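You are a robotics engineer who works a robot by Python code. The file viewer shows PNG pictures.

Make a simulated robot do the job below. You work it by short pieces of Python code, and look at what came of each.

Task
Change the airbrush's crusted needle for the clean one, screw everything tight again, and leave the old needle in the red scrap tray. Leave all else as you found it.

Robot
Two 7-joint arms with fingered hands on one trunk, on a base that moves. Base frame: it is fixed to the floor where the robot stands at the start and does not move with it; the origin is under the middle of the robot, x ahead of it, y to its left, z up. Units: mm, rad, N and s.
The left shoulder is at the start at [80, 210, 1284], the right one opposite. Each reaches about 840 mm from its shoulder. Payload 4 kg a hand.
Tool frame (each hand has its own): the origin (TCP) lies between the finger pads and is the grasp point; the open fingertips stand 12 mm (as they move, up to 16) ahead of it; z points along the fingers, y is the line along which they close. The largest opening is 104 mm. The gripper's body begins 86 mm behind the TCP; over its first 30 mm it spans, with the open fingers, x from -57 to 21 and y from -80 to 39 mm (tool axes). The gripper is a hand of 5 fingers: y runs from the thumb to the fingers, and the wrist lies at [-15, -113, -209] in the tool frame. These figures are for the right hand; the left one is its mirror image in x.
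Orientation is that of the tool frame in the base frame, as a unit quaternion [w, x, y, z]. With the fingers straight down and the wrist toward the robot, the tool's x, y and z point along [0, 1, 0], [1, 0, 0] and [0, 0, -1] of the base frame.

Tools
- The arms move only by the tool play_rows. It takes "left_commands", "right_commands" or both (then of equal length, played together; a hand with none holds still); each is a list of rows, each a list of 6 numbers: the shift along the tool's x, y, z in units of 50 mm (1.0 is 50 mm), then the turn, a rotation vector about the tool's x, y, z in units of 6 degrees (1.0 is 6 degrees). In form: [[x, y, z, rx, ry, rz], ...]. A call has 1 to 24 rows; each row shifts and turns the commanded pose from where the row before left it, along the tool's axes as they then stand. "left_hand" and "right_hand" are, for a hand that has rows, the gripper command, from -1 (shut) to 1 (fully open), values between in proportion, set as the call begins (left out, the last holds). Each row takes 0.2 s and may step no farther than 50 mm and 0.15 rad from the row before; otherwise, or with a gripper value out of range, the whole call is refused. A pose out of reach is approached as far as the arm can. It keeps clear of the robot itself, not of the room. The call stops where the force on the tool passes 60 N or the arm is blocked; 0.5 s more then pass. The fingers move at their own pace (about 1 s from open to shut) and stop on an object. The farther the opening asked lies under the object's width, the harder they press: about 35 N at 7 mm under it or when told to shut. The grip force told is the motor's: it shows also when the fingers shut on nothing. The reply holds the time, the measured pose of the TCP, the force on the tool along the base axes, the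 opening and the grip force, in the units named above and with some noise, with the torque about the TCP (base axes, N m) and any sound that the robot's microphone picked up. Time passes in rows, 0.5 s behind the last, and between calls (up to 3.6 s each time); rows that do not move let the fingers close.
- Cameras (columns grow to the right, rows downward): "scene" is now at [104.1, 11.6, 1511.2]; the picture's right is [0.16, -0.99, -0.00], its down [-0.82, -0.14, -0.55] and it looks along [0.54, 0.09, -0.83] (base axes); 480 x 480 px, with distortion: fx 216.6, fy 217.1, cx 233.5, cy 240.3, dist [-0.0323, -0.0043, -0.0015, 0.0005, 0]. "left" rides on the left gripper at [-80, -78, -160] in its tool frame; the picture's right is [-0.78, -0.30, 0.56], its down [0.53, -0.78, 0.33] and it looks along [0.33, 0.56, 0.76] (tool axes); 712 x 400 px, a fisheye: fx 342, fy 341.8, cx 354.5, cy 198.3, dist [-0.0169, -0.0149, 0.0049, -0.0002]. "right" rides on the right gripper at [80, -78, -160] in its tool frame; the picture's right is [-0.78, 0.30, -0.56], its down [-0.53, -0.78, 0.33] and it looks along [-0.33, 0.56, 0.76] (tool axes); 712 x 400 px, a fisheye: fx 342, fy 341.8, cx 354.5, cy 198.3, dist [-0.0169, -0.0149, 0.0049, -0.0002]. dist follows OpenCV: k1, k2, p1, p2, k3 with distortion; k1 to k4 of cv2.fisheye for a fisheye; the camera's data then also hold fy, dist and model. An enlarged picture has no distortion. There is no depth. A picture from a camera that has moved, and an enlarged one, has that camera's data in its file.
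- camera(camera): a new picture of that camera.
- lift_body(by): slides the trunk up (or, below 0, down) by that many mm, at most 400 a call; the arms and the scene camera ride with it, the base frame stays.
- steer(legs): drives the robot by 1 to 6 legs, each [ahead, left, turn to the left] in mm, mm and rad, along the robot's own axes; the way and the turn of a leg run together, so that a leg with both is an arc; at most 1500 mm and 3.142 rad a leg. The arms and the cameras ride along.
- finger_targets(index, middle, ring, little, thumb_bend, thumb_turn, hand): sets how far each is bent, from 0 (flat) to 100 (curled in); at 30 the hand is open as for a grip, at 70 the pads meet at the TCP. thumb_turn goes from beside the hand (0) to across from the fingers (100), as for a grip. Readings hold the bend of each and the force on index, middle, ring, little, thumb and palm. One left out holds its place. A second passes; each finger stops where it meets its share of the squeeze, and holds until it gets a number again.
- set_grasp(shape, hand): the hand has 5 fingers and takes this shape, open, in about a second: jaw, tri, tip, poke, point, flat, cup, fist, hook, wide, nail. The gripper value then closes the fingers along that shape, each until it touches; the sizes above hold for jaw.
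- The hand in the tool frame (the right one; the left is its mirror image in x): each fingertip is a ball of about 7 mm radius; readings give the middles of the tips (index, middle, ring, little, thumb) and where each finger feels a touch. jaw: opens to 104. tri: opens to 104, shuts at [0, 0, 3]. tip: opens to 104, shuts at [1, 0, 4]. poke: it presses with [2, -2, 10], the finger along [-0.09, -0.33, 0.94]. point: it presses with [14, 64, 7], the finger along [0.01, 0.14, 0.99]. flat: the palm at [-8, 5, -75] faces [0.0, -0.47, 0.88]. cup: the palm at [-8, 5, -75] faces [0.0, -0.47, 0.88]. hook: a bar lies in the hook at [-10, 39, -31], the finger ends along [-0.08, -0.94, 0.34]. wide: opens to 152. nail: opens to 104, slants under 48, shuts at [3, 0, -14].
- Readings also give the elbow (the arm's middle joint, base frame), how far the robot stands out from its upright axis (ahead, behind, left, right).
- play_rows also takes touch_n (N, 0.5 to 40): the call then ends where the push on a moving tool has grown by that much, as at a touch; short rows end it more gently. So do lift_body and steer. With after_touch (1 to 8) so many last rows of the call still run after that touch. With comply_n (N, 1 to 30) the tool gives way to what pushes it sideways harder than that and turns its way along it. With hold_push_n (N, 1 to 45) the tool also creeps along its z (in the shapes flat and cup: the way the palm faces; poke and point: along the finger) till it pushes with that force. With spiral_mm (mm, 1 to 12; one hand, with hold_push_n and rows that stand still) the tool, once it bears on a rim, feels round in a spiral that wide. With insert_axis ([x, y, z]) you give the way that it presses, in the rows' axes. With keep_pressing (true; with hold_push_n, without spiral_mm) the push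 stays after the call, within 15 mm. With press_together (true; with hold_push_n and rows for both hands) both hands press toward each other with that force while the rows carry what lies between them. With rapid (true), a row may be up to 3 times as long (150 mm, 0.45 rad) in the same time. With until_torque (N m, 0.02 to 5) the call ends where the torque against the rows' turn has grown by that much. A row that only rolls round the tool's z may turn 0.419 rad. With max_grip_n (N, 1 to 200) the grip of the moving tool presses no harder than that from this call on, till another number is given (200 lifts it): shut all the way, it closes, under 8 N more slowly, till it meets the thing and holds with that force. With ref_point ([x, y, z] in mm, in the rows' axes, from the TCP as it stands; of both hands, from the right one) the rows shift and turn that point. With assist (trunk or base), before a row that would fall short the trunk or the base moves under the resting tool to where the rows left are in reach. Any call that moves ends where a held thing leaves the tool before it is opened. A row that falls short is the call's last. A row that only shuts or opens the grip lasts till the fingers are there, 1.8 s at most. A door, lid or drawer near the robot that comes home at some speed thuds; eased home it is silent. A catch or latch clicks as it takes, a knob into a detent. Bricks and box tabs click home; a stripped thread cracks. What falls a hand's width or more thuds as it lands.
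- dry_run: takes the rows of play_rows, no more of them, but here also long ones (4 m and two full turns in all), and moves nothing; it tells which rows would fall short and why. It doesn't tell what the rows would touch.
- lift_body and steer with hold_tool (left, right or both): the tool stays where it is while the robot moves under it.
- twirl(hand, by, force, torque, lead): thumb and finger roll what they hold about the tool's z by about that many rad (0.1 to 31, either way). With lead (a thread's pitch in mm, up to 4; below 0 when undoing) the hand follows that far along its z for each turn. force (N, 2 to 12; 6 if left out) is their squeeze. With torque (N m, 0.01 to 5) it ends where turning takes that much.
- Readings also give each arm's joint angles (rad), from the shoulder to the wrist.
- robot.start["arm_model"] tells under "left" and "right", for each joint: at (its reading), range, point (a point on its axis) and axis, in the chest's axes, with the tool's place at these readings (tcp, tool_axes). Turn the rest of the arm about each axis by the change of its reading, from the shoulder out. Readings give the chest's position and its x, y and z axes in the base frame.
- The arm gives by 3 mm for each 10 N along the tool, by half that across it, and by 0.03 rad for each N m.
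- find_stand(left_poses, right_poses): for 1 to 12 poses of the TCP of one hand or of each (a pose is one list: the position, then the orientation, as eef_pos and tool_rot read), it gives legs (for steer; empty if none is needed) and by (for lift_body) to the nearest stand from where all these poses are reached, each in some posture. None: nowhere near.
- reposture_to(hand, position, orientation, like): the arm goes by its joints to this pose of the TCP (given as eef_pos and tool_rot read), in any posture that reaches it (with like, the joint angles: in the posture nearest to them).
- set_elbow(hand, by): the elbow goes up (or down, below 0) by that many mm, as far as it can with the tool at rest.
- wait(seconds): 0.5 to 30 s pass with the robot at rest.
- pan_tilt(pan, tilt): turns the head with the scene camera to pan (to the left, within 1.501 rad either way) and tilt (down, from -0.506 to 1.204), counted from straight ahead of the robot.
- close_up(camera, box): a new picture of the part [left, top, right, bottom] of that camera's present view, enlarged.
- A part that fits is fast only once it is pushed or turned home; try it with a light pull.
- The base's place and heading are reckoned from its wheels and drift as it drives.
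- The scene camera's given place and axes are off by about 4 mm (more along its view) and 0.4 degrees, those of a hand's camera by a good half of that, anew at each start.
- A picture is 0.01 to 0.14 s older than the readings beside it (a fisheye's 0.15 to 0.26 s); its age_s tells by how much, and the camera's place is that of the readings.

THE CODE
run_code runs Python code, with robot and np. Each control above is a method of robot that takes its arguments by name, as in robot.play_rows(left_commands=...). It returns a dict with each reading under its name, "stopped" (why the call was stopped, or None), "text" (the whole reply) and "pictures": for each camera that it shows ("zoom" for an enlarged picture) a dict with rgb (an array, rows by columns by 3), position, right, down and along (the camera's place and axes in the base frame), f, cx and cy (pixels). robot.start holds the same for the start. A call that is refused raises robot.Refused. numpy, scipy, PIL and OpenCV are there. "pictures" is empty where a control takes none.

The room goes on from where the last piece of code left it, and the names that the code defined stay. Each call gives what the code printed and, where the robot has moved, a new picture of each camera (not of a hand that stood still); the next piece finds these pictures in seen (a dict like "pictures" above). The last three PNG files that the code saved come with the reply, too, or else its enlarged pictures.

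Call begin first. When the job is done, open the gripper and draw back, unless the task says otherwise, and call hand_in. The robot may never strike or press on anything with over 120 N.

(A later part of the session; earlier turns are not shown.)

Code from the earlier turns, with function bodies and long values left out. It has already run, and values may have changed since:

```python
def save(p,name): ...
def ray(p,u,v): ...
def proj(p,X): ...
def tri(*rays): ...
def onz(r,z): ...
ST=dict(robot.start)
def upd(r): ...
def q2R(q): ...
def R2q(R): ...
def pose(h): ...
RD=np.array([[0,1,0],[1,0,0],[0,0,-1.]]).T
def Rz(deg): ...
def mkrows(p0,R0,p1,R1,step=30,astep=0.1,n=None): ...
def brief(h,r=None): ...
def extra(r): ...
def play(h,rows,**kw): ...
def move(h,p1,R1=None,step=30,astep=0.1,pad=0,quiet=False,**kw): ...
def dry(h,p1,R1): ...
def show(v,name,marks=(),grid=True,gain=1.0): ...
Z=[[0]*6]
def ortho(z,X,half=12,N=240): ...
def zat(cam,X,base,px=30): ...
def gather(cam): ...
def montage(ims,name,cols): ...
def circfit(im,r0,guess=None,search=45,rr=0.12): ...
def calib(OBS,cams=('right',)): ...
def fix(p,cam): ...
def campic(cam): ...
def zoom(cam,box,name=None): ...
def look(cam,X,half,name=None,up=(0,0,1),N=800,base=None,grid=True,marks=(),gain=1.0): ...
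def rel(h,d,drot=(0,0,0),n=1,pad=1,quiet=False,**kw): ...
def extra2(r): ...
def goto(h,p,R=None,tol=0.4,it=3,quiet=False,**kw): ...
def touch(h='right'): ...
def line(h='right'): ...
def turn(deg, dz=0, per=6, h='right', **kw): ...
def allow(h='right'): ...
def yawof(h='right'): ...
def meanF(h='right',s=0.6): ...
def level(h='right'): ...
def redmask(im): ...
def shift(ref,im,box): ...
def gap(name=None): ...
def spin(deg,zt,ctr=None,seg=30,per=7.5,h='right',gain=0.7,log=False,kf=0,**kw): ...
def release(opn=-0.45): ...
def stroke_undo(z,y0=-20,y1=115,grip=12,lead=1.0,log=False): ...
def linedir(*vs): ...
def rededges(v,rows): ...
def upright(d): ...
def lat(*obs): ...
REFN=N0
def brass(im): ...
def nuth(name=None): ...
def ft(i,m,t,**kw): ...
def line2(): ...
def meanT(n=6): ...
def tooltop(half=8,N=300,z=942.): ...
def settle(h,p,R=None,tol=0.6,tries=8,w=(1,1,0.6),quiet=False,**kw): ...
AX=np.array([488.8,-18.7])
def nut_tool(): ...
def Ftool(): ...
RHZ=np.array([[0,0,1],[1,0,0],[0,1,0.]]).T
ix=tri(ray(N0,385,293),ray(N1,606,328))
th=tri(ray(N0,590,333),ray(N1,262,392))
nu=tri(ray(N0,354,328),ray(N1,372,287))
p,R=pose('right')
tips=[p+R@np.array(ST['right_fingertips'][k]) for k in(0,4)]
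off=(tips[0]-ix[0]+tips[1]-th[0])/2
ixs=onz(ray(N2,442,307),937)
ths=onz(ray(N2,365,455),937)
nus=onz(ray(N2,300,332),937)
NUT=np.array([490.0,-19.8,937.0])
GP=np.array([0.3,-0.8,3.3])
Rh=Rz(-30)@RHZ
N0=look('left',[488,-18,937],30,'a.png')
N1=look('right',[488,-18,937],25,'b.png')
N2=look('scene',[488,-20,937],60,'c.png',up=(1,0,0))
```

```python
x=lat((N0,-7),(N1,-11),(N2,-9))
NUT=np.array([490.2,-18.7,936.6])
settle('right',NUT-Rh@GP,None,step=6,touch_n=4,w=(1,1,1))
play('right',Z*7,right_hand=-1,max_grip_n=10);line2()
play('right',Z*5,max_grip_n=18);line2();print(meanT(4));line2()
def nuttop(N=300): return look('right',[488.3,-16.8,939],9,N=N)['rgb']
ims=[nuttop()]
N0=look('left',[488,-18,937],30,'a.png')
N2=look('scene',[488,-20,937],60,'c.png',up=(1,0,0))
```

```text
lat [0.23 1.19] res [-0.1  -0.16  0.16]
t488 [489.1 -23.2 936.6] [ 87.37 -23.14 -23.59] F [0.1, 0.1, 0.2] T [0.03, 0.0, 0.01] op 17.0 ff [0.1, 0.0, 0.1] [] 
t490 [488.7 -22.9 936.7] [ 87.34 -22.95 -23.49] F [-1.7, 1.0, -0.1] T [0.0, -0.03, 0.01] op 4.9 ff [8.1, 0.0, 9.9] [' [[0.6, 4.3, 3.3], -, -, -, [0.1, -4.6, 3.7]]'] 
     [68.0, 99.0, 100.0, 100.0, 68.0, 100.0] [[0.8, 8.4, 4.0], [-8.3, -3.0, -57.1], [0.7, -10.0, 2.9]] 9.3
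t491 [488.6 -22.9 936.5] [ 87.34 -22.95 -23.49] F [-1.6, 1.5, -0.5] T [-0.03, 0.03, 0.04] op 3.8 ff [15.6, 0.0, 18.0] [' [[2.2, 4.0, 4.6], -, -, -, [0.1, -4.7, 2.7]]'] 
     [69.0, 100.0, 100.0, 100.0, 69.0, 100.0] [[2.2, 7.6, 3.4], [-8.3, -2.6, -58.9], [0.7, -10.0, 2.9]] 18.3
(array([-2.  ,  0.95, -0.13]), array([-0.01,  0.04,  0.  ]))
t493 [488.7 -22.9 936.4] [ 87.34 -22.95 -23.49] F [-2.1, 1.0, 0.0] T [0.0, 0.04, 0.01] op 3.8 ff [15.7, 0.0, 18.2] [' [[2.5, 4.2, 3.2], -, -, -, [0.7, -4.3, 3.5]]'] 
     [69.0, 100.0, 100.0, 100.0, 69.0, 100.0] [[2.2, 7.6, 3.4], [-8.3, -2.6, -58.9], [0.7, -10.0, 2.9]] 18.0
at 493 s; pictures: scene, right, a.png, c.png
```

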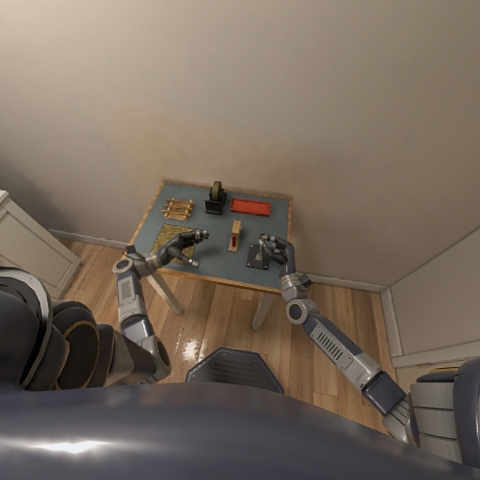

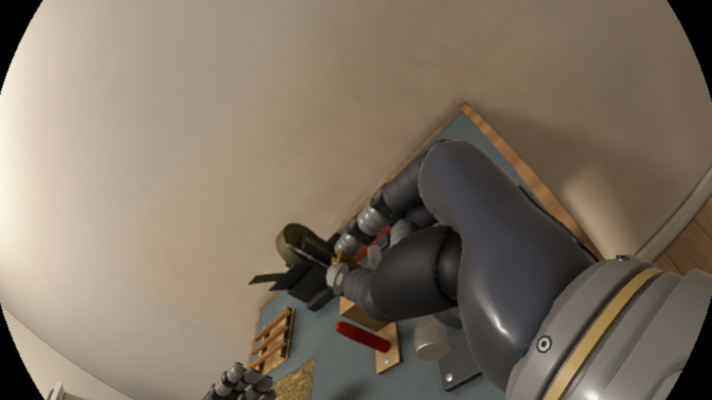

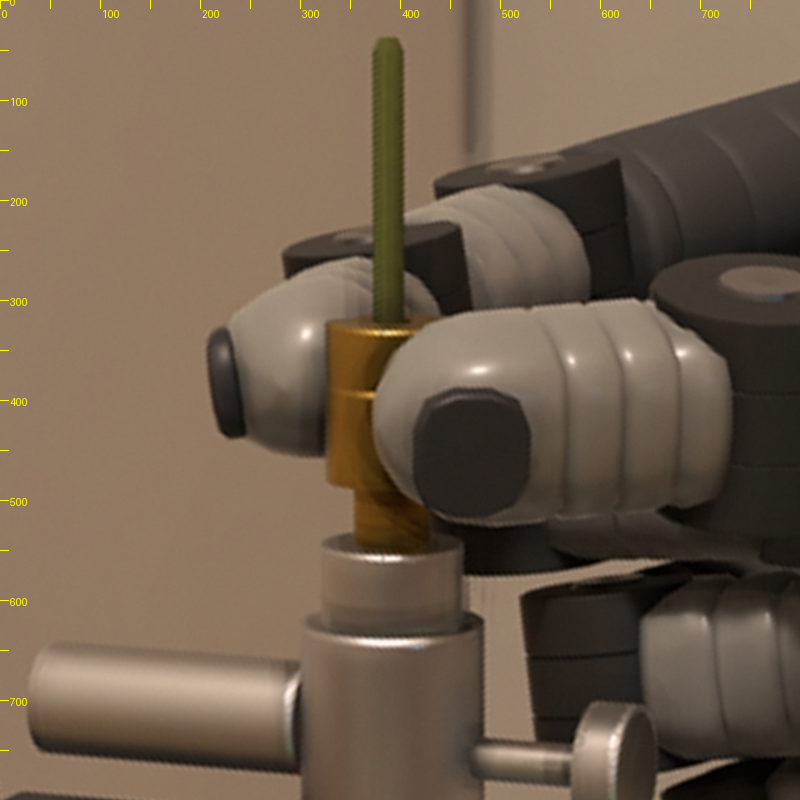

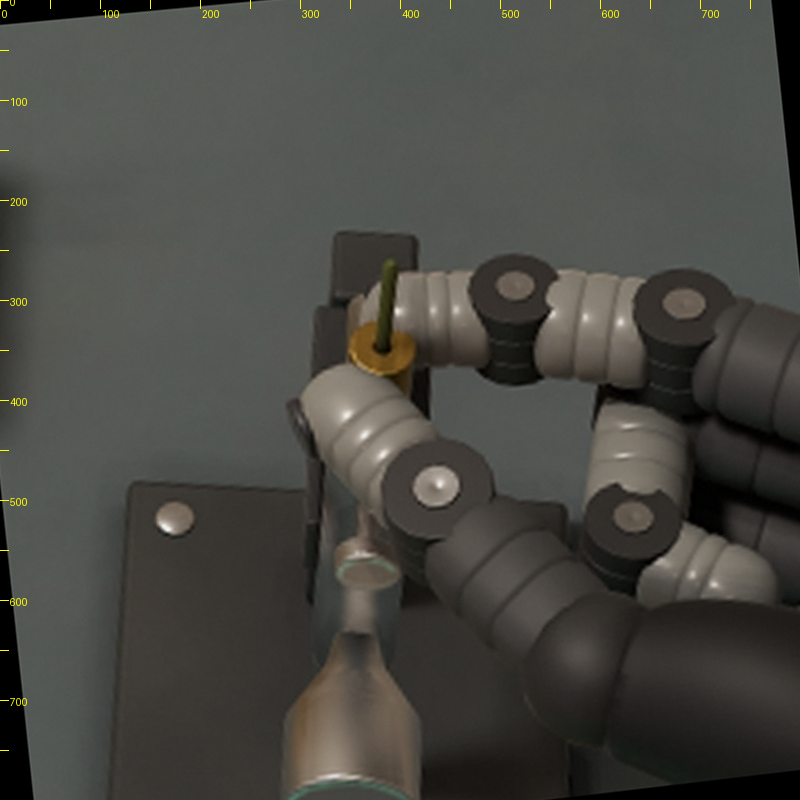

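```python
def orbit(deg,C,gp=GP,per=2,gain=0.3,dz=0,**kw):
    p,R=pose('right');c=p+R@gp
    c2=c+gain*(np.array(C)-c)+[0,0,dz];R2=Rz(deg)@R
    return play('right',mkrows(p,R,c2-R2@gp,R2,n=max(1,int(np.ceil(abs(deg)/per)))),**kw)
def Taxis(n=4,gp=GP):
    F,T=meanT(n);p,R=pose('right');r=-R@gp/1000
    return round((T+np.cross(r,F))[2],3),F
p,R=pose('right');C=p+R@GP;print(C)
for i in range(5):
    orbit(6,C);t=Taxis();line2();print('   yaw',round(yawof(),1),'T',t)
    ims.append(nuttop())
montage(ims,'a.png',3)
N2=look('scene',[488,-20,937],60,'c.png',up=(1,0,0))
```

```text
[489.64 -19.63 936.67]
t496 [489.5 -23.4 936.3] [ 88.05 -18.62 -18.89] F [-1.5, 1.3, 0.7] T [0.03, 0.02, -0.02] op 3.2 ff [15.5, 0.0, 18.3] [' [[1.8, 4.4, 3.9], -, -, -, [0.6, -5.6, 3.8]]'] 
     [69.0, 100.0, 100.0, 100.0, 69.0, 100.0] [[2.2, 7.6, 3.4], [-8.3, -2.6, -58.9], [1.2, -10.2, 3.2]] 18.3
   yaw -23.9 T (np.float64(-0.028), array([-2.1 ,  1.35,  0.  ]))
t499 [489.5 -22.  936. ] [ 88.67 -13.98 -14.25] F [-0.6, -0.3, 0.2] T [-0.01, -0.01, -0.02] op 5.0 ff [16.5, 0.0, 18.1] [' [[2.5, 3.2, 3.8], -, -, -, [0.3, -6.4, 3.2]]'] 
     [70.0, 100.0, 100.0, 100.0, 69.0, 100.0] [[1.5, 7.3, 3.3], [-8.3, -2.6, -58.9], [1.1, -11.3, 3.3]] 17.9
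   yaw -18.0 T (np.float64(-0.026), array([-1.08,  1.16, -0.03]))
t503 [489.3 -23.  936.8] [89.29 -9.64 -9.46] F [-1.4, 2.1, 0.1] T [-0.02, 0.02, -0.01] op 3.0 ff [16.0, 0.0, 18.0] [' [[2.1, 3.1, 3.6], -, -, -, [0.1, -4.7, 2.4]]'] 
     [69.0, 100.0, 100.0, 100.0, 69.0, 100.0] [[1.8, 8.9, 4.6], [-8.3, -2.6, -58.9], [1.2, -9.8, 2.9]] 18.8
   yaw -12.2 T (np.float64(-0.035), array([-1.51,  1.95,  0.08]))
t506 [489.4 -21.9 937.2] [89.51 -4.59 -4.86] F [-1.9, 0.6, 0.4] T [0.02, -0.03, -0.03] op 3.6 ff [16.4, 0.0, 18.0] [' [[2.6, 3.5, 4.3], -, -, -, [1.1, -5.1, 2.6]]'] 
     [69.0, 100.0, 100.0, 100.0, 68.0, 100.0] [[1.8, 8.9, 4.6], [-8.3, -2.6, -58.9], [1.2, -9.8, 2.9]] 17.9
   yaw -6.0 T (np.float64(-0.051), array([-1.97,  1.27, -0.08]))
t509 [489.7 -22.3 937.1] [89.71 -0.09 -0.18] F [-1.1, 1.6, -0.8] T [0.01, 0.03, -0.01] op 3.7 ff [16.2, 0.1, 17.8] [' [[2.4, 3.3, 3.6], -, -, -, [0.9, -5.0, 2.9]]'] 
     [69.0, 100.0, 100.0, 100.0, 68.0, 100.0] [[1.8, 8.9, 4.6], [-8.3, -2.6, -58.9], [1.2, -9.8, 2.9]] 18.2
   yaw -0.2 T (np.float64(-0.019), array([-1.59,  2.  ,  0.03]))
at 509 s; pictures: scene, right, a.png, c.png
```

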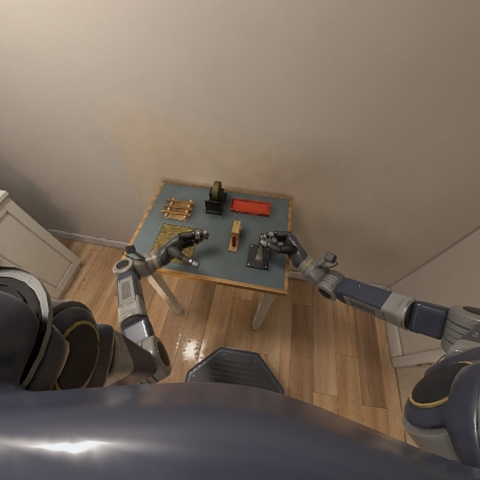

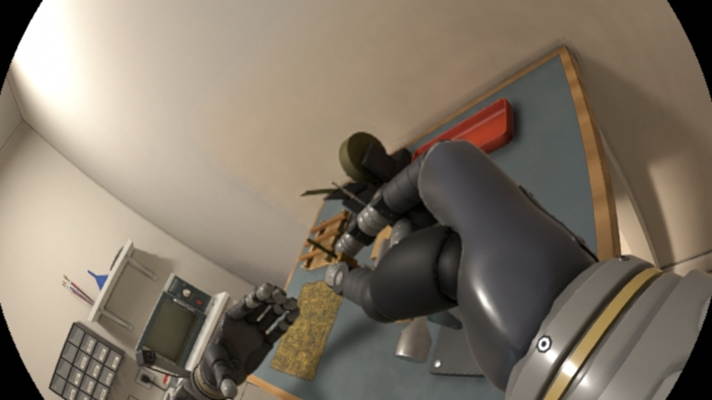

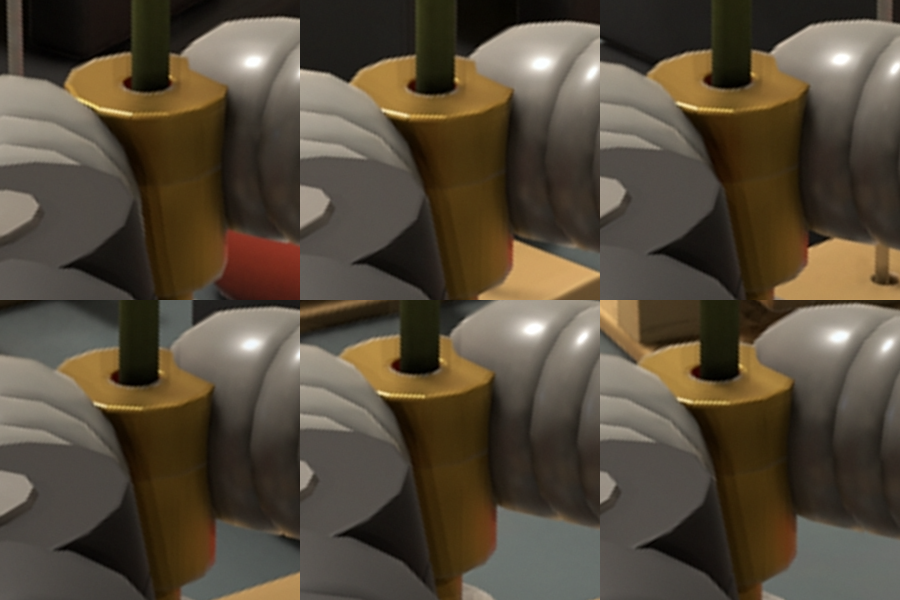

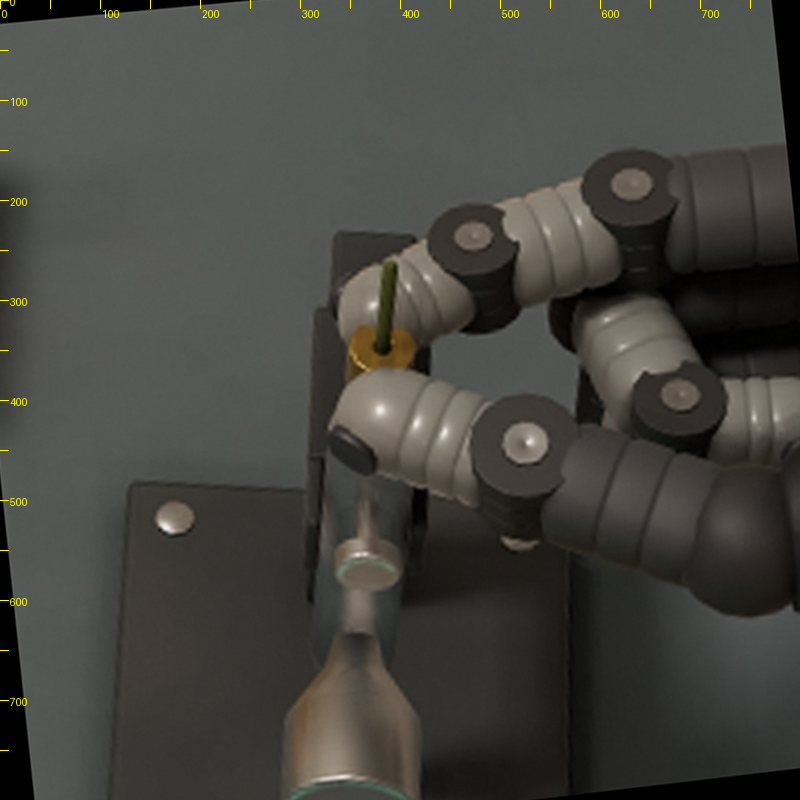

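```python
def hgo(yaw,C,tries=4):
    y=yawof()
    if abs(yaw-y)>3:
        p,R=pose('right');c=p+R@GP;n=max(1,int(abs(yaw-y)/15))
        for i in range(n): orbit((yaw-y)/n,C,per=5,gain=0.6)
    R=Rz(yaw)@RHZ
    settle('right',np.array(C)-R@GP,R,w=(1,1,0.7),tries=tries,quiet=True)
def hstroke(y0,y1,C,grip=16,meas=True,seg=15):
    hgo(y0,C)
    play('right',Z*5,right_hand=-1,max_grip_n=10)
    if grip!=10: play('right',Z*3,max_grip_n=grip)
    n=max(1,int(round(abs(y1-y0)/seg)));Ts=[]
    for i in range(n):
        orbit((y1-y0)/n,C,per=3)
        if meas: Ts.append(Taxis(3)[0])
    line();print('   T',Ts)
def hopen(): play('right',Z*3,right_hand=-0.55)
NC=np.array([489.9,-19.3,936.8]);ntot=30
for i in range(3):
    hopen();upd(robot.wait(seconds=0.5));print(ntot,nuth()[:2])
    hstroke(-42,3,NC);ntot+=45
hopen();upd(robot.wait(seconds=0.5));print(ntot,nuth('a.png')[:2])
```

```text
30 ([np.float64(-23.4), None], 0.4)
t527 [491.7 -22.5 937.2] [89.97  2.7   2.7 ] F [-2.4, -0.9, 0.3] T [0.0, 0.02, 0.03] op 2.6 ff [15.0, 0.1, 17.6] [' [[2.0, 3.8, 4.0], -, -, -, [0.2, -6.0, 2.7]]'] 
   T [np.float64(0.006), np.float64(0.021), np.float64(-0.02)]
75 ([np.float64(-23.4), None], 0.4)
t547 [489.6 -23.3 936.6] [89.92  2.25  2.16] F [-1.4, -1.7, 0.5] T [0.02, 0.0, -0.01] op 5.7 ff [14.3, 0.0, 14.9] [' [[1.0, 3.3, 3.8], -, -, -, [0.8, -6.3, 1.6]]'] 
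   T [np.float64(-0.001), np.float64(-0.0), np.float64(-0.01)]
120 ([np.float64(-23.18), None], 0.4)
t566 [488.  -17.4 937.1] [90.13  2.79  3.24] F [2.3, 14.2, 0.5] T [-0.02, 0.05, 0.01] op 1.7 ff [17.9, 0.0, 13.1] [' [[0.8, 5.0, 0.8], -, -, -, [0.8, -4.0, -0.5]]'] 
   T [np.float64(0.009), np.float64(0.032), np.float64(0.028)]
165 ([np.float64(-21.08), None], 0.4)
at 570 s; pictures: scene, right, a.png
```

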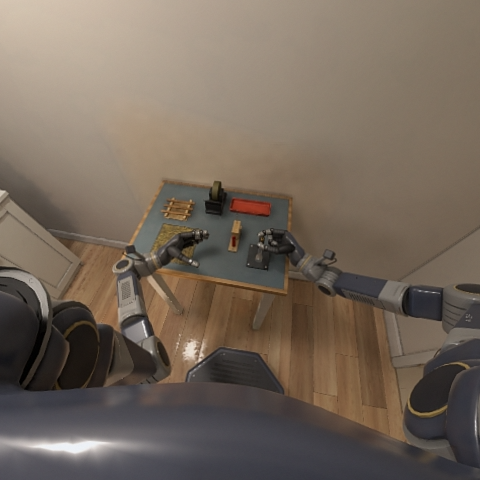

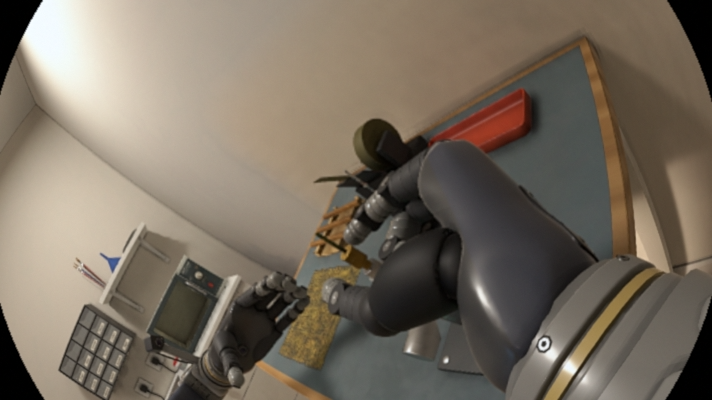

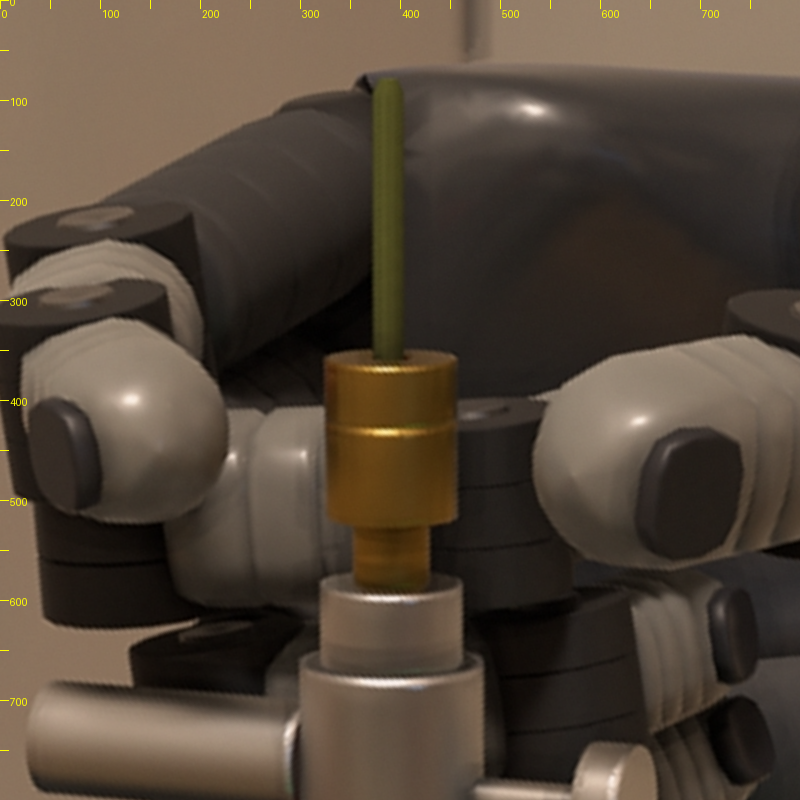

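```python
def nuth(name=None):
    v=look('left',[488,-18,940],30,name)
    dx,dy,s=shift(REFN['rgb'],v['rgb'],(305,640,465,720))
    c=383+dx
    g=v['rgb'].astype(float)
    m=brass(v['rgb'])
    a=m[:,c-52:c-25].mean(1)>0.6;b=m[:,c+25:c+52].mean(1)>0.6
    ia=np.where(a)[0];ib=np.where(b)[0]
    top=[round(float((368+dy-i[0])*v['mmpp']),2) if len(i) else None for i in (ia,ib)]
    return top,round(s,2),v
print(nuth()[:2])
p,R=pose('right')
move('right',p-R[:,2]*70,R,step=15,touch_n=5)
move('right',[470,-120,1010],Rz(-10)@RHZ)
move('right',[480,-90,1020],Rz(-15)@RD,pad=1)
r=upd(robot.set_grasp(shape='tri',hand='right'))
move('right',[AX[0],AX[1],1000],Rz(-15)@RD,right_hand=-0.55,pad=2)
print(ST['right_joint angles'],ST['right_elbow'],allow())
settle('right',[AX[0],AX[1],968],Rz(-15)@RD,tries=2)
settle('right',[AX[0],AX[1],940.5],None,step=6,touch_n=4)
print(nuth('a.png')[:2])
```

```text
([0.38, 0.38], 0.92)
right t 572.7 pos [493.3 -95.8 936.4] rotv-from-down(deg) [90.26  2.34  2.61] F [-0.5, 0.8, 0.2] T [-0.04, 0.0, -0.01] open 24.7 grip 0.1 ff [0.0, 0.0, 0.0, 0.1, 0.0, 0.0] stopped None
  | right joints allow a turn about the tool's z of: [0.873, -1.047]
right t 574.4 pos [ 471.3 -119.8 1009. ] rotv-from-down(deg) [89.59 -7.83 -7.56] F [-0.3, 0.8, -0.6] T [0.02, 0.0, 0.01] open 24.7 grip 0.0 ff [0.0, 0.1, 0.0, 0.0, 0.0, 0.1] stopped None
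  | right joints allow a turn about the tool's z of: [1.047, -2.094]
right t 578.3 pos [ 479.   -88.6 1019.9] rotv-from-down(deg) [ -0.08  -0.08 -15.11] F [0.1, -0.5, -0.6] T [0.02, 0.01, -0.01] open 24.7 grip 0.0 ff [0.0, 0.0, 0.0, 0.1, 0.0, 0.0] stopped None
  | right joints allow a turn about the tool's z of: [1.571, -4.189]
right t 581.4 pos [ 489.1  -21.3 1001.5] rotv-from-down(deg) [ -0.08  -0.08 -14.95] F [0.6, 0.2, 0.9] T [0.01, 0.0, 0.05] open 23.1 grip 0.1 ff [0.0, 0.0, 0.0, 0.0, 0.0, 0.1] stopped None
  | right joints allow a turn about the tool's z of: [1.745, -4.014]
[0.267, 1.337, -1.637, 1.71, 0.686, -1.634, 1.707] [359.8, -307.1, 1216.1] ["right joints allow a turn about the tool's z of: [1.745, -4.014]"]
t584 [490.1 -18.6 968.6] [ -0.08  -0.08 -14.95] F [-0.3, -0.7, 0.0] T [-0.01, 0.0, 0.02] op 23.0 ff [0.0, 0.1, 0.0] [] 
t589 [488.8 -18.9 941. ] [ -0.08  -0.08 -14.95] F [0.3, -0.3, -0.3] T [-0.01, -0.01, 0.01] op 23.0 ff [0.1, 0.0, 0.1] [] 
([0.3, 0.3], 0.99)
at 589 s; pictures: scene, right, a.png
```

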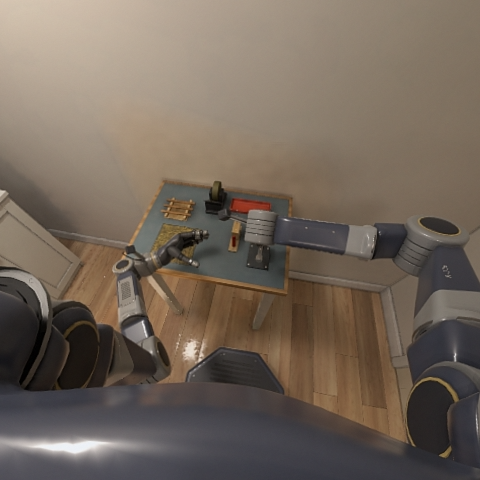

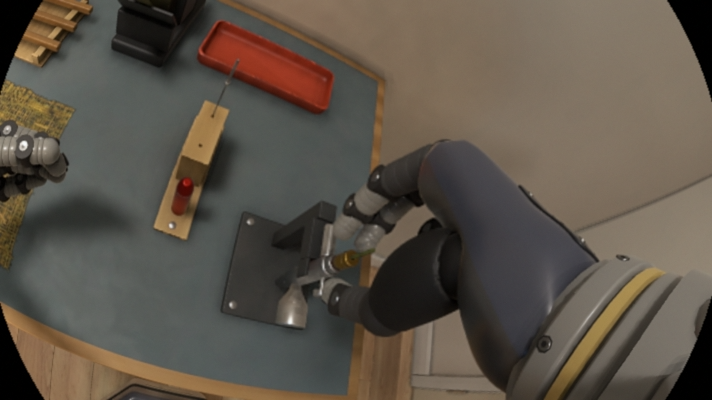

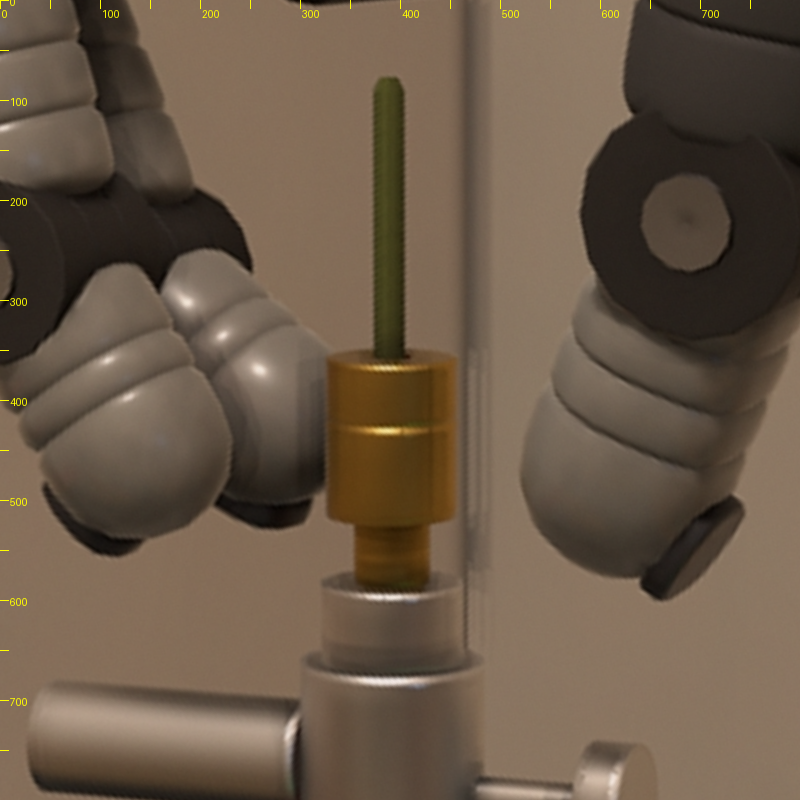

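```python
def nstroke(z,y0=-15,y1=105,grip=7,lead=0.7,log=False,back=True):
    if abs(yawof()-y0)>3: spin(y0-yawof(),z,seg=40,per=8)
    settle('right',[AX[0],AX[1],z],level(),tol=0.8,tries=4,quiet=True)
    play('right',Z*8,right_hand=-1,max_grip_n=grip)
    if log: line()
    spin(y1-y0,z+lead*(y1-y0)/360,gain=0.4,per=6,log=log)
    if not log: line()
    if back:
        release(-0.55);spin(y0-yawof(),z,seg=40,per=8);upd(robot.wait(seconds=0.5))
h=0.3
for i in range(2):
    nstroke(940.5+h,log=True);ntot+=120
    t=nuth('a.png')[0];print(ntot,t);h=t[0]
```

```text
t592 [488.3 -18.5 940.5] [ -0.08  -0.08 -14.95] F [-1.4, -0.9, -0.3] T [-0.03, 0.0, 0.0] op 0.6 ff [2.7, 3.1, 6.4] [' [[4.8, 2.9, 3.8], [-3.4, 3.6, 3.7], -, -, [-0.4, -3.1, 2.2]]'] 
t594 [487.5 -19.  941.2] [ 0.33 -0.16 14.95] F [-2.0, 0.0, -0.1] T [-0.01, 0.0, -0.04] op 0.6 ff [2.9, 4.4, 6.3] [' [[4.8, 4.6, 3.5], [-5.4, 4.7, 3.9], -, -, [1.0, -2.5, 1.5]]'] 
t595 [488.6 -19.7 939.7] [ 0.5   0.17 44.82] F [-2.7, -1.8, 0.5] T [0.0, 0.05, 0.0] op 0.9 ff [2.7, 4.4, 6.6] [' [[4.3, 4.3, 3.9], [-4.9, 3.5, 2.9], -, -, [-0.6, -2.6, 3.0]]'] 
t596 [489.  -20.2 939.7] [ 0.26  0.09 74.71] F [-1.8, -3.1, 0.3] T [0.0, 0.0, -0.05] op 1.7 ff [3.3, 4.3, 7.2] [' [[3.5, 3.3, 3.2], [-3.5, 4.2, 2.7], -, -, [-0.6, -3.2, 3.3]]'] 
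t598 [488.8 -19.9 941.5] [  0.47   0.28 104.7 ] F [-1.7, -5.1, -2.0] T [-0.04, 0.0, -0.04] op 1.7 ff [3.9, 3.4, 6.8] [' [[3.3, 3.5, 4.1], [-4.1, 3.6, 3.3], -, -, [-1.0, -4.3, 3.5]]'] 
285 [0.53, 0.53]
t609 [488.9 -18.5 940.7] [  0.    -0.16 -15.11] F [-1.7, 0.1, 0.3] T [0.01, 0.02, 0.03] op 1.4 ff [2.7, 3.4, 4.4] [' [[2.9, 4.9, 4.2], [-3.8, 4.7, 3.3], -, -, [1.1, -2.9, 2.3]]'] 
t610 [488.7 -19.5 942.2] [-0.16  0.16 15.11] F [-0.5, -0.8, -0.3] T [0.02, 0.01, -0.03] op 1.3 ff [2.2, 3.1, 3.8] [' [[5.7, 3.9, 4.1], [-4.5, 2.8, 3.8], -, -, [1.8, -3.2, 3.2]]'] 
t612 [488.3 -20.2 940.4] [-0.08 -0.25 44.97] F [1.9, -1.3, 0.2] T [0.0, -0.03, 0.01] op 1.3 ff [1.9, 4.3, 4.0] [' [[4.2, 3.6, 3.9], [-5.4, 4.2, 4.8], -, -, [-0.1, -2.6, 2.8]]'] 
t613 [487.7 -18.2 940.8] [ 0.35 -0.35 74.83] F [0.2, -4.1, 1.0] T [-0.02, 0.0, -0.02] op 2.4 ff [1.6, 4.9, 6.7] [' [[1.9, 3.8, 3.8], [-4.8, 3.6, 2.4], -, -, [-0.7, -4.1, 3.2]]'] 
t615 [488.1 -20.1 941.6] [  0.56  -0.37 105.06] F [-0.4, -5.6, -0.9] T [0.0, 0.01, -0.02] op 1.9 ff [2.2, 2.9, 7.6] [' [[2.5, 3.7, 3.0], [-4.7, 2.5, 3.6], -, -, [-0.5, -4.6, 3.4]]'] 
405 [0.75, 0.75]
at 622 s; pictures: scene, a.png
```

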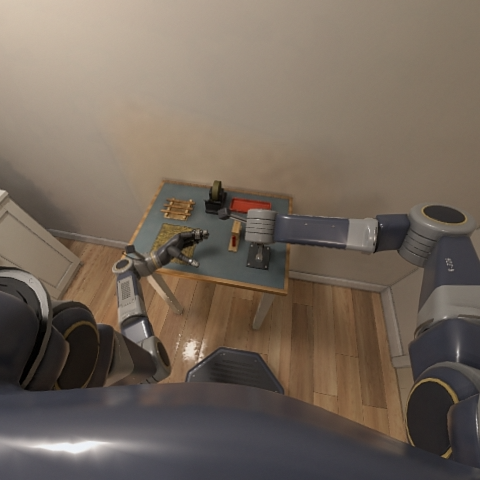

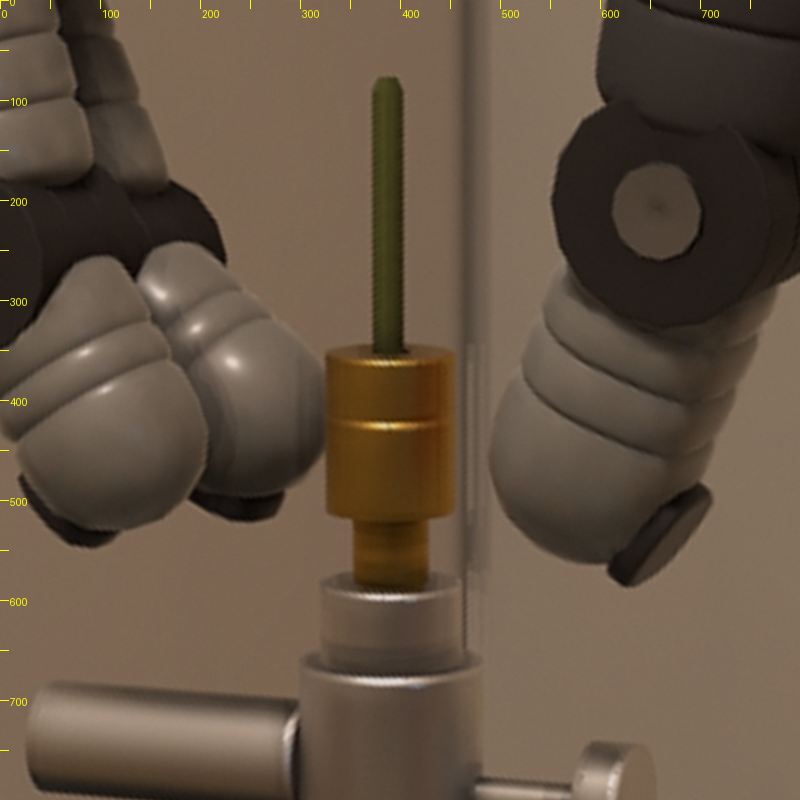

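```python
GN=np.array([0,1.2,0.])
def vspin(deg,C,gp=GN,seg=30,per=6,gain=0.4,log=False,dz=0,**kw):
    n=max(1,int(np.ceil(abs(deg)/seg)))
    for i in range(n):
        r=orbit(deg/n,np.array(C)+[0,0,dz*(i+1)/n],gp=gp,per=per,gain=gain,**kw)
        if log: line()
        if r['stopped']: return r
    return r
def nstroke(z,y0=-15,y1=105,grip=7,lead=0.7,log=False,back=True):
    C=np.array([AX[0],AX[1],z])
    if abs(yawof()-y0)>3: spin(y0-yawof(),z,seg=40,per=8)
    R=level();settle('right',C-R@GN,R,tol=0.8,tries=4,quiet=True)
    play('right',Z*8,right_hand=-1,max_grip_n=grip)
    if log: line()
    vspin(y1-y0,C,dz=lead*(y1-y0)/360,log=log)
    if not log: line()
    if back:
        release(-0.55);spin(y0-yawof(),z,seg=40,per=8);upd(robot.wait(seconds=0.5))
for i in range(7):
    nstroke(940.5+h);ntot+=120
    t=nuth('a.png')[0];print(ntot,t)
    if t[0] is None or t[0]-h<0.1: break
    h=t[0]
```

```text
t634 [490.6 -21.5 943. ] [  0.     0.19 104.7 ] F [-1.7, -5.8, -1.2] T [0.03, 0.02, 0.0] op 0.2 ff [5.0, 1.8, 5.0] [' [[5.2, 3.3, 2.5], [-4.8, 4.5, 2.9], -, -, [0.5, -2.7, 2.2]]'] 
525 [0.97, 0.9]
t651 [491.9 -20.7 942. ] [  0.    -0.56 105.17] F [3.8, -1.1, 0.3] T [-0.03, -0.02, 0.0] op 0.2 ff [4.8, 7.5, 6.4] [' [[5.0, 2.7, 4.5], [-4.1, 1.8, 5.5], -, -, [1.9, -3.2, 2.8]]'] 
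645 [1.28, 1.2]
t669 [488.7 -20.1 941.9] [ -0.19   0.19 104.7 ] F [-2.9, -1.0, -0.4] T [-0.01, -0.01, -0.01] op 0.2 ff [7.3, 6.9, 6.4] [' [[4.1, 1.4, 2.0], [-5.0, 2.8, 4.7], -, -, [-1.4, -3.1, 3.0]]'] 
765 [1.42, 1.42]
t686 [490.7 -20.5 942.8] [  0.56  -0.56 105.29] F [1.6, -4.6, 0.9] T [0.02, -0.04, -0.02] op 1.3 ff [2.9, 2.8, 7.2] [' [[3.6, 2.9, 3.2], [-4.9, 3.6, 2.0], -, -, [0.4, -2.2, 3.1]]'] 
885 [1.65, 1.57]
t703 [489.  -21.2 942.6] [  0.09  -0.09 105.06] F [1.1, -3.9, 0.6] T [-0.01, 0.01, -0.01] op 0.0 ff [3.2, 5.0, 7.0] [' [[3.2, 2.9, 3.4], [-5.5, 3.8, 3.0], -, -, [-0.7, -3.2, 2.7]]'] 
1005 [1.88, 1.8]
t720 [491.  -20.7 942.9] [  0.37  -0.37 104.7 ] F [3.1, -3.5, -0.9] T [-0.01, 0.04, -0.03] op 1.1 ff [3.3, 4.5, 6.3] [' [[5.1, 3.3, 3.0], [-5.6, 4.6, 2.7], -, -, [1.3, -3.2, 3.0]]'] 
1125 [2.02, 2.02]
t739 [490.3 -20.2 944.2] [  0.09   0.09 105.29] F [3.1, -2.0, 1.1] T [-0.04, 0.02, 0.03] op 0.0 ff [5.4, 6.1, 6.4] [' [[4.9, 3.1, 3.7], [-3.9, 2.2, 5.3], -, -, [0.6, -3.0, 2.8]]'] 
1245 [2.17, 2.1]
at 746 s; pictures: scene, a.png
```

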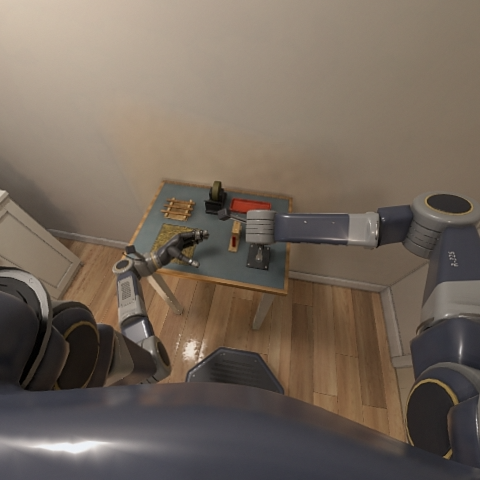

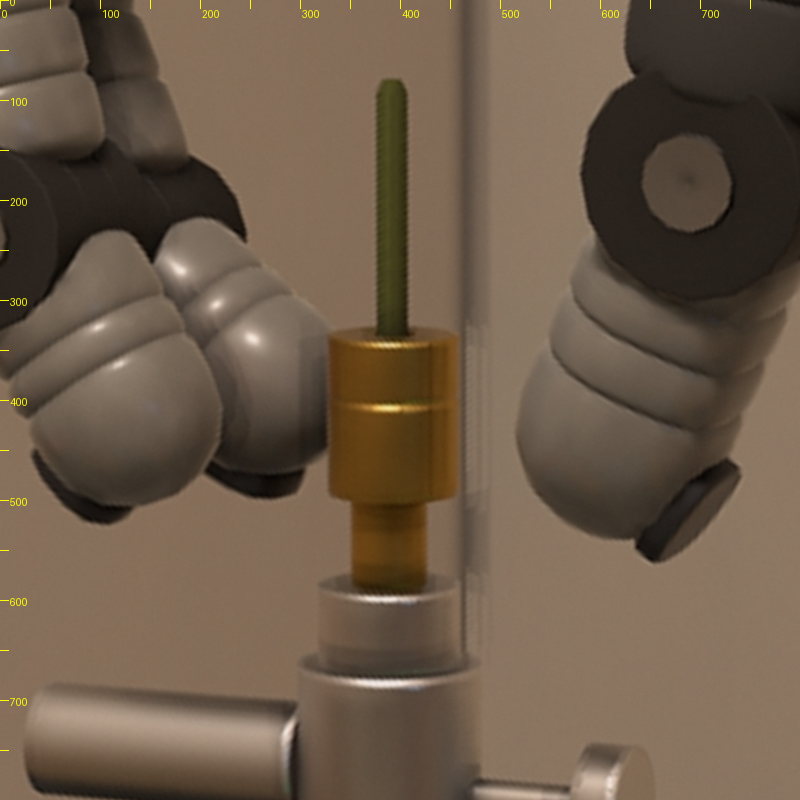

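```python
R60=Rz(60)@RD
spin(60-yawof(),942.6,seg=40,per=8)
dry('right',[603,79,960],R60);dry('right',[603,79,900],R60);dry('right',[603,79,1040],R60)
C=np.array([AX[0],AX[1],942.6])
settle('right',C-R60@GN,R60,tol=0.6)
play('right',Z*8,right_hand=-1,max_grip_n=6);line2();print(meanF())
rel('right',[0,0,5],n=4,touch_n=3);upd(robot.wait(seconds=0.5));line2()
N0=look('left',[488,-18,945],30,'a.png')
N1=look('right',[489,-19,945],25,'b.png')
```

```text
every row is in reach
right fingertips at the last pose, as now bent (base frame): [[605.0, 101.0, 956.0], [620.0, 92.0, 956.0], [621.0, 61.0, 1016.0], [631.0, 54.0, 1022.0], [593.0, 63.0, 957.0]]
every row is in reach
right fingertips at the last pose, as now bent (base frame): [[604.0, 101.0, 896.0], [620.0, 92.0, 896.0], [621.0, 61.0, 956.0], [631.0, 54.0, 962.0], [593.0, 63.0, 897.0]]
every row is in reach
right fingertips at the last pose, as now bent (base frame): [[605.0, 101.0, 1036.0], [620.0, 92.0, 1036.0], [621.0, 61.0, 1096.0], [631.0, 54.0, 1102.0], [593.0, 63.0, 1037.0]]
t754 [488.4 -20.1 943. ] [ 0.17  0.   59.98] F [0.6, -0.3, 0.2] T [-0.06, -0.01, 0.0] op 23.2 ff [0.0, 0.0, 0.1] [] 
t757 [488.9 -19.9 942.9] [ 0.17  0.   59.87] F [1.8, 0.3, 0.5] T [0.03, -0.01, 0.02] op 2.1 ff [3.1, 5.8, 3.2] [' [[3.0, 2.4, 3.7], [-4.8, 4.6, 3.4], -, -, [-1.4, -4.7, 1.7]]'] 
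     [70.0, 70.0, 100.0, 100.0, 67.0, 100.0] [[8.0, 4.3, 4.3], [-9.0, 6.5, 4.3], [1.4, -9.9, 1.7]] 4.0
[1.27 0.55 0.01]
right t 758.6 pos [487.6 -20.9 948.9] rotv-from-down(deg) [ 0.17  0.   59.87] F [-0.3, 0.6, 1.1] T [0.02, 0.03, -0.02] open 2.1 grip 4.3 ff [3.3, 4.8, 0.0, 0.0, 3.6, 0.0] stopped None
  | right_touch: [[3.2, 2.5, 3.8], [-4.3, 4.0, 3.7], -, -, [-0.9, -4.7, 2.6]]
t759 [487.9 -20.7 948.7] [ 0.17  0.   59.87] F [-0.3, 0.1, -1.0] T [0.02, 0.01, -0.04] op 2.1 ff [3.2, 4.8, 3.8] [' [[3.2, 2.5, 3.0], [-4.1, 4.0, 3.9], -, -, [-1.4, -4.6, 2.8]]'] 
     [70.0, 70.0, 100.0, 100.0, 67.0, 100.0] [[8.0, 4.0, 4.2], [-9.0, 6.5, 4.3], [1.4, -9.9, 1.7]] 4.3
at 759 s; pictures: scene, right, a.png, b.png
```

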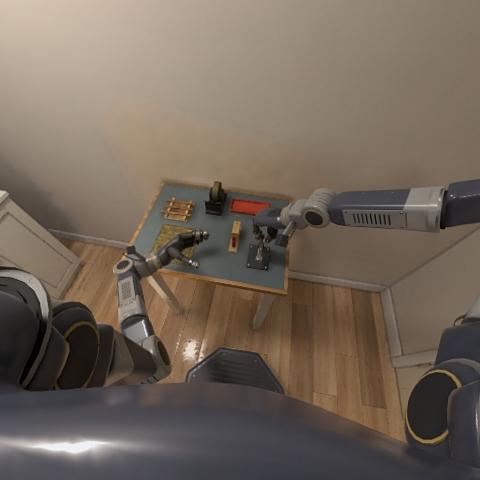

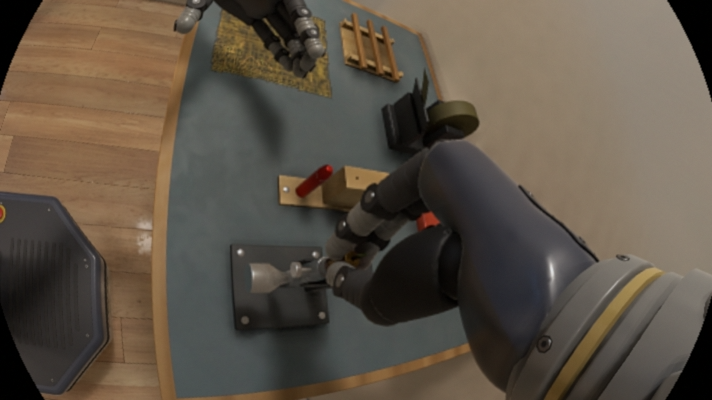

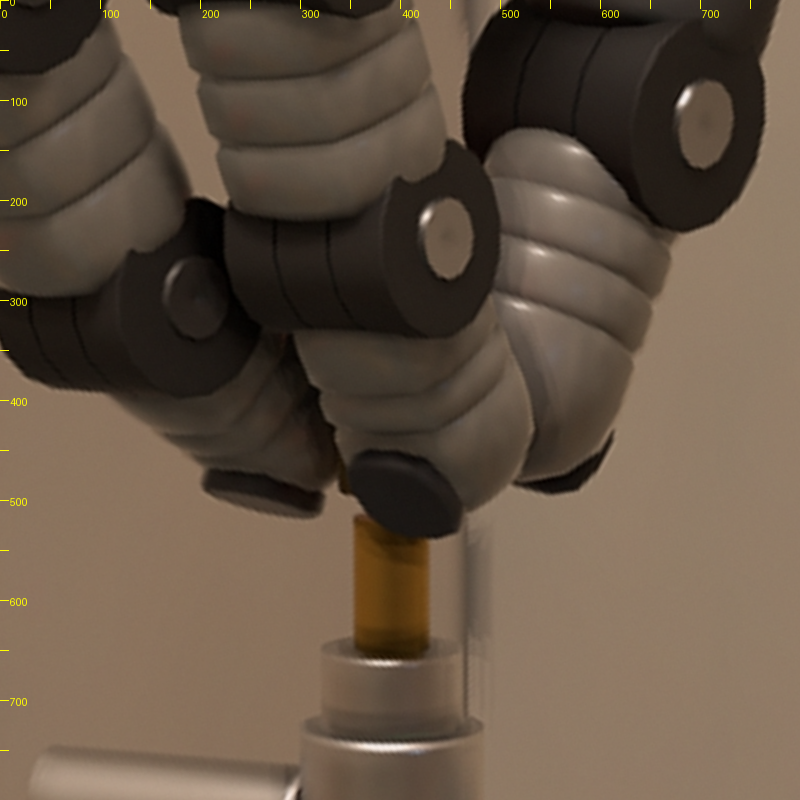

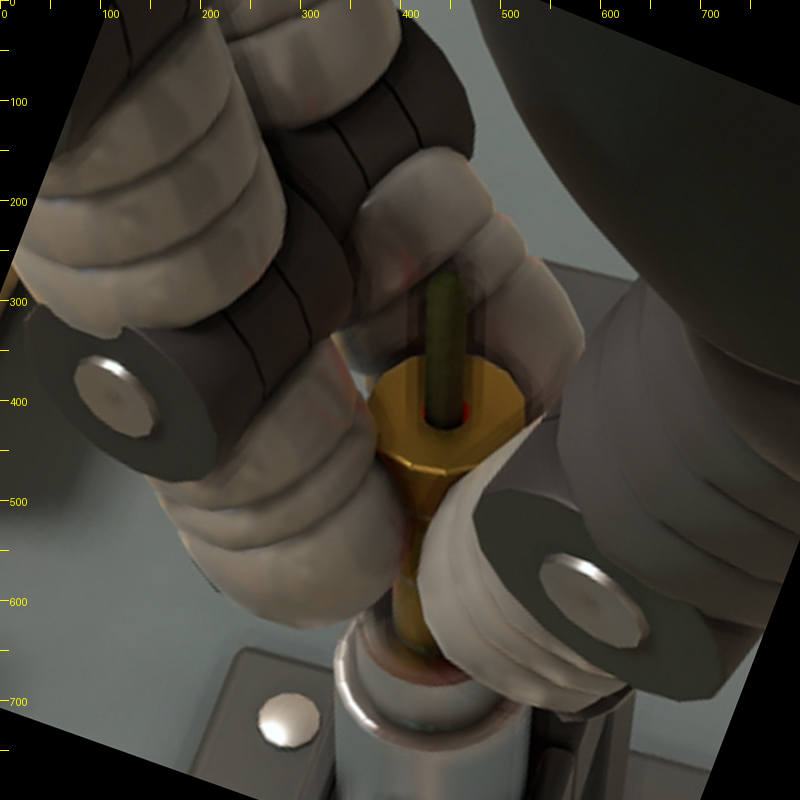

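```python
def lift(by,**kw):
    r=upd(robot.lift_body(by=by,**kw));return r
for b in (2,8,25):
    j=ST['right_joint angles'];p=pose('right')[0];pl=pose('left')[0]
    lift(b,touch_n=3);print(b,pose('right')[0]-p,pose('left')[0]-pl,np.array(ST['right_joint angles'])-j,ST['chest position'],ST['right_contact_force'],ST['stopped'])
upd(robot.wait(seconds=0.5));line2()
N0=look('left',[488,-18,955],35,'a.png')
N1=look('right',[489,-19,955],30,'b.png')
```

```text
2 [0.2 0.4 1.6] [0.9 0.  2.8] [ 0.  0.  0.  0.  0. -0.  0.] [3.3, 0.2, 1287.1] [0.5, 0.5, -0.5] None
8 [-1.2  0.9  7.1] [-0.6  0.1  6. ] [ 0.   -0.01  0.   -0.   -0.01  0.    0.  ] [2.0, 0.8, 1297.3] [-0.1, -0.2, 0.1] None
25 [ 1.3 -0.5 26.1] [ 0.6 -0.3 26.2] [ 0.  0. -0.  0.  0.  0.  0.] [2.3, 0.3, 1320.7] [0.2, 0.1, 0.8] None
t764 [488.1 -20.1 983.6] [ 0.08  0.08 59.98] F [0.3, 0.3, 0.4] T [0.03, -0.01, 0.04] op 2.1 ff [3.3, 4.8, 3.7] [' [[2.9, 2.7, 4.3], [-4.1, 4.3, 3.9], -, -, [-1.2, -4.7, 3.0]]'] 
     [70.0, 70.0, 100.0, 100.0, 67.0, 100.0] [[8.0, 4.0, 4.2], [-9.0, 6.5, 4.3], [1.4, -9.9, 1.7]] 3.5
at 764 s; pictures: scene, right, left, a.png, b.png
```

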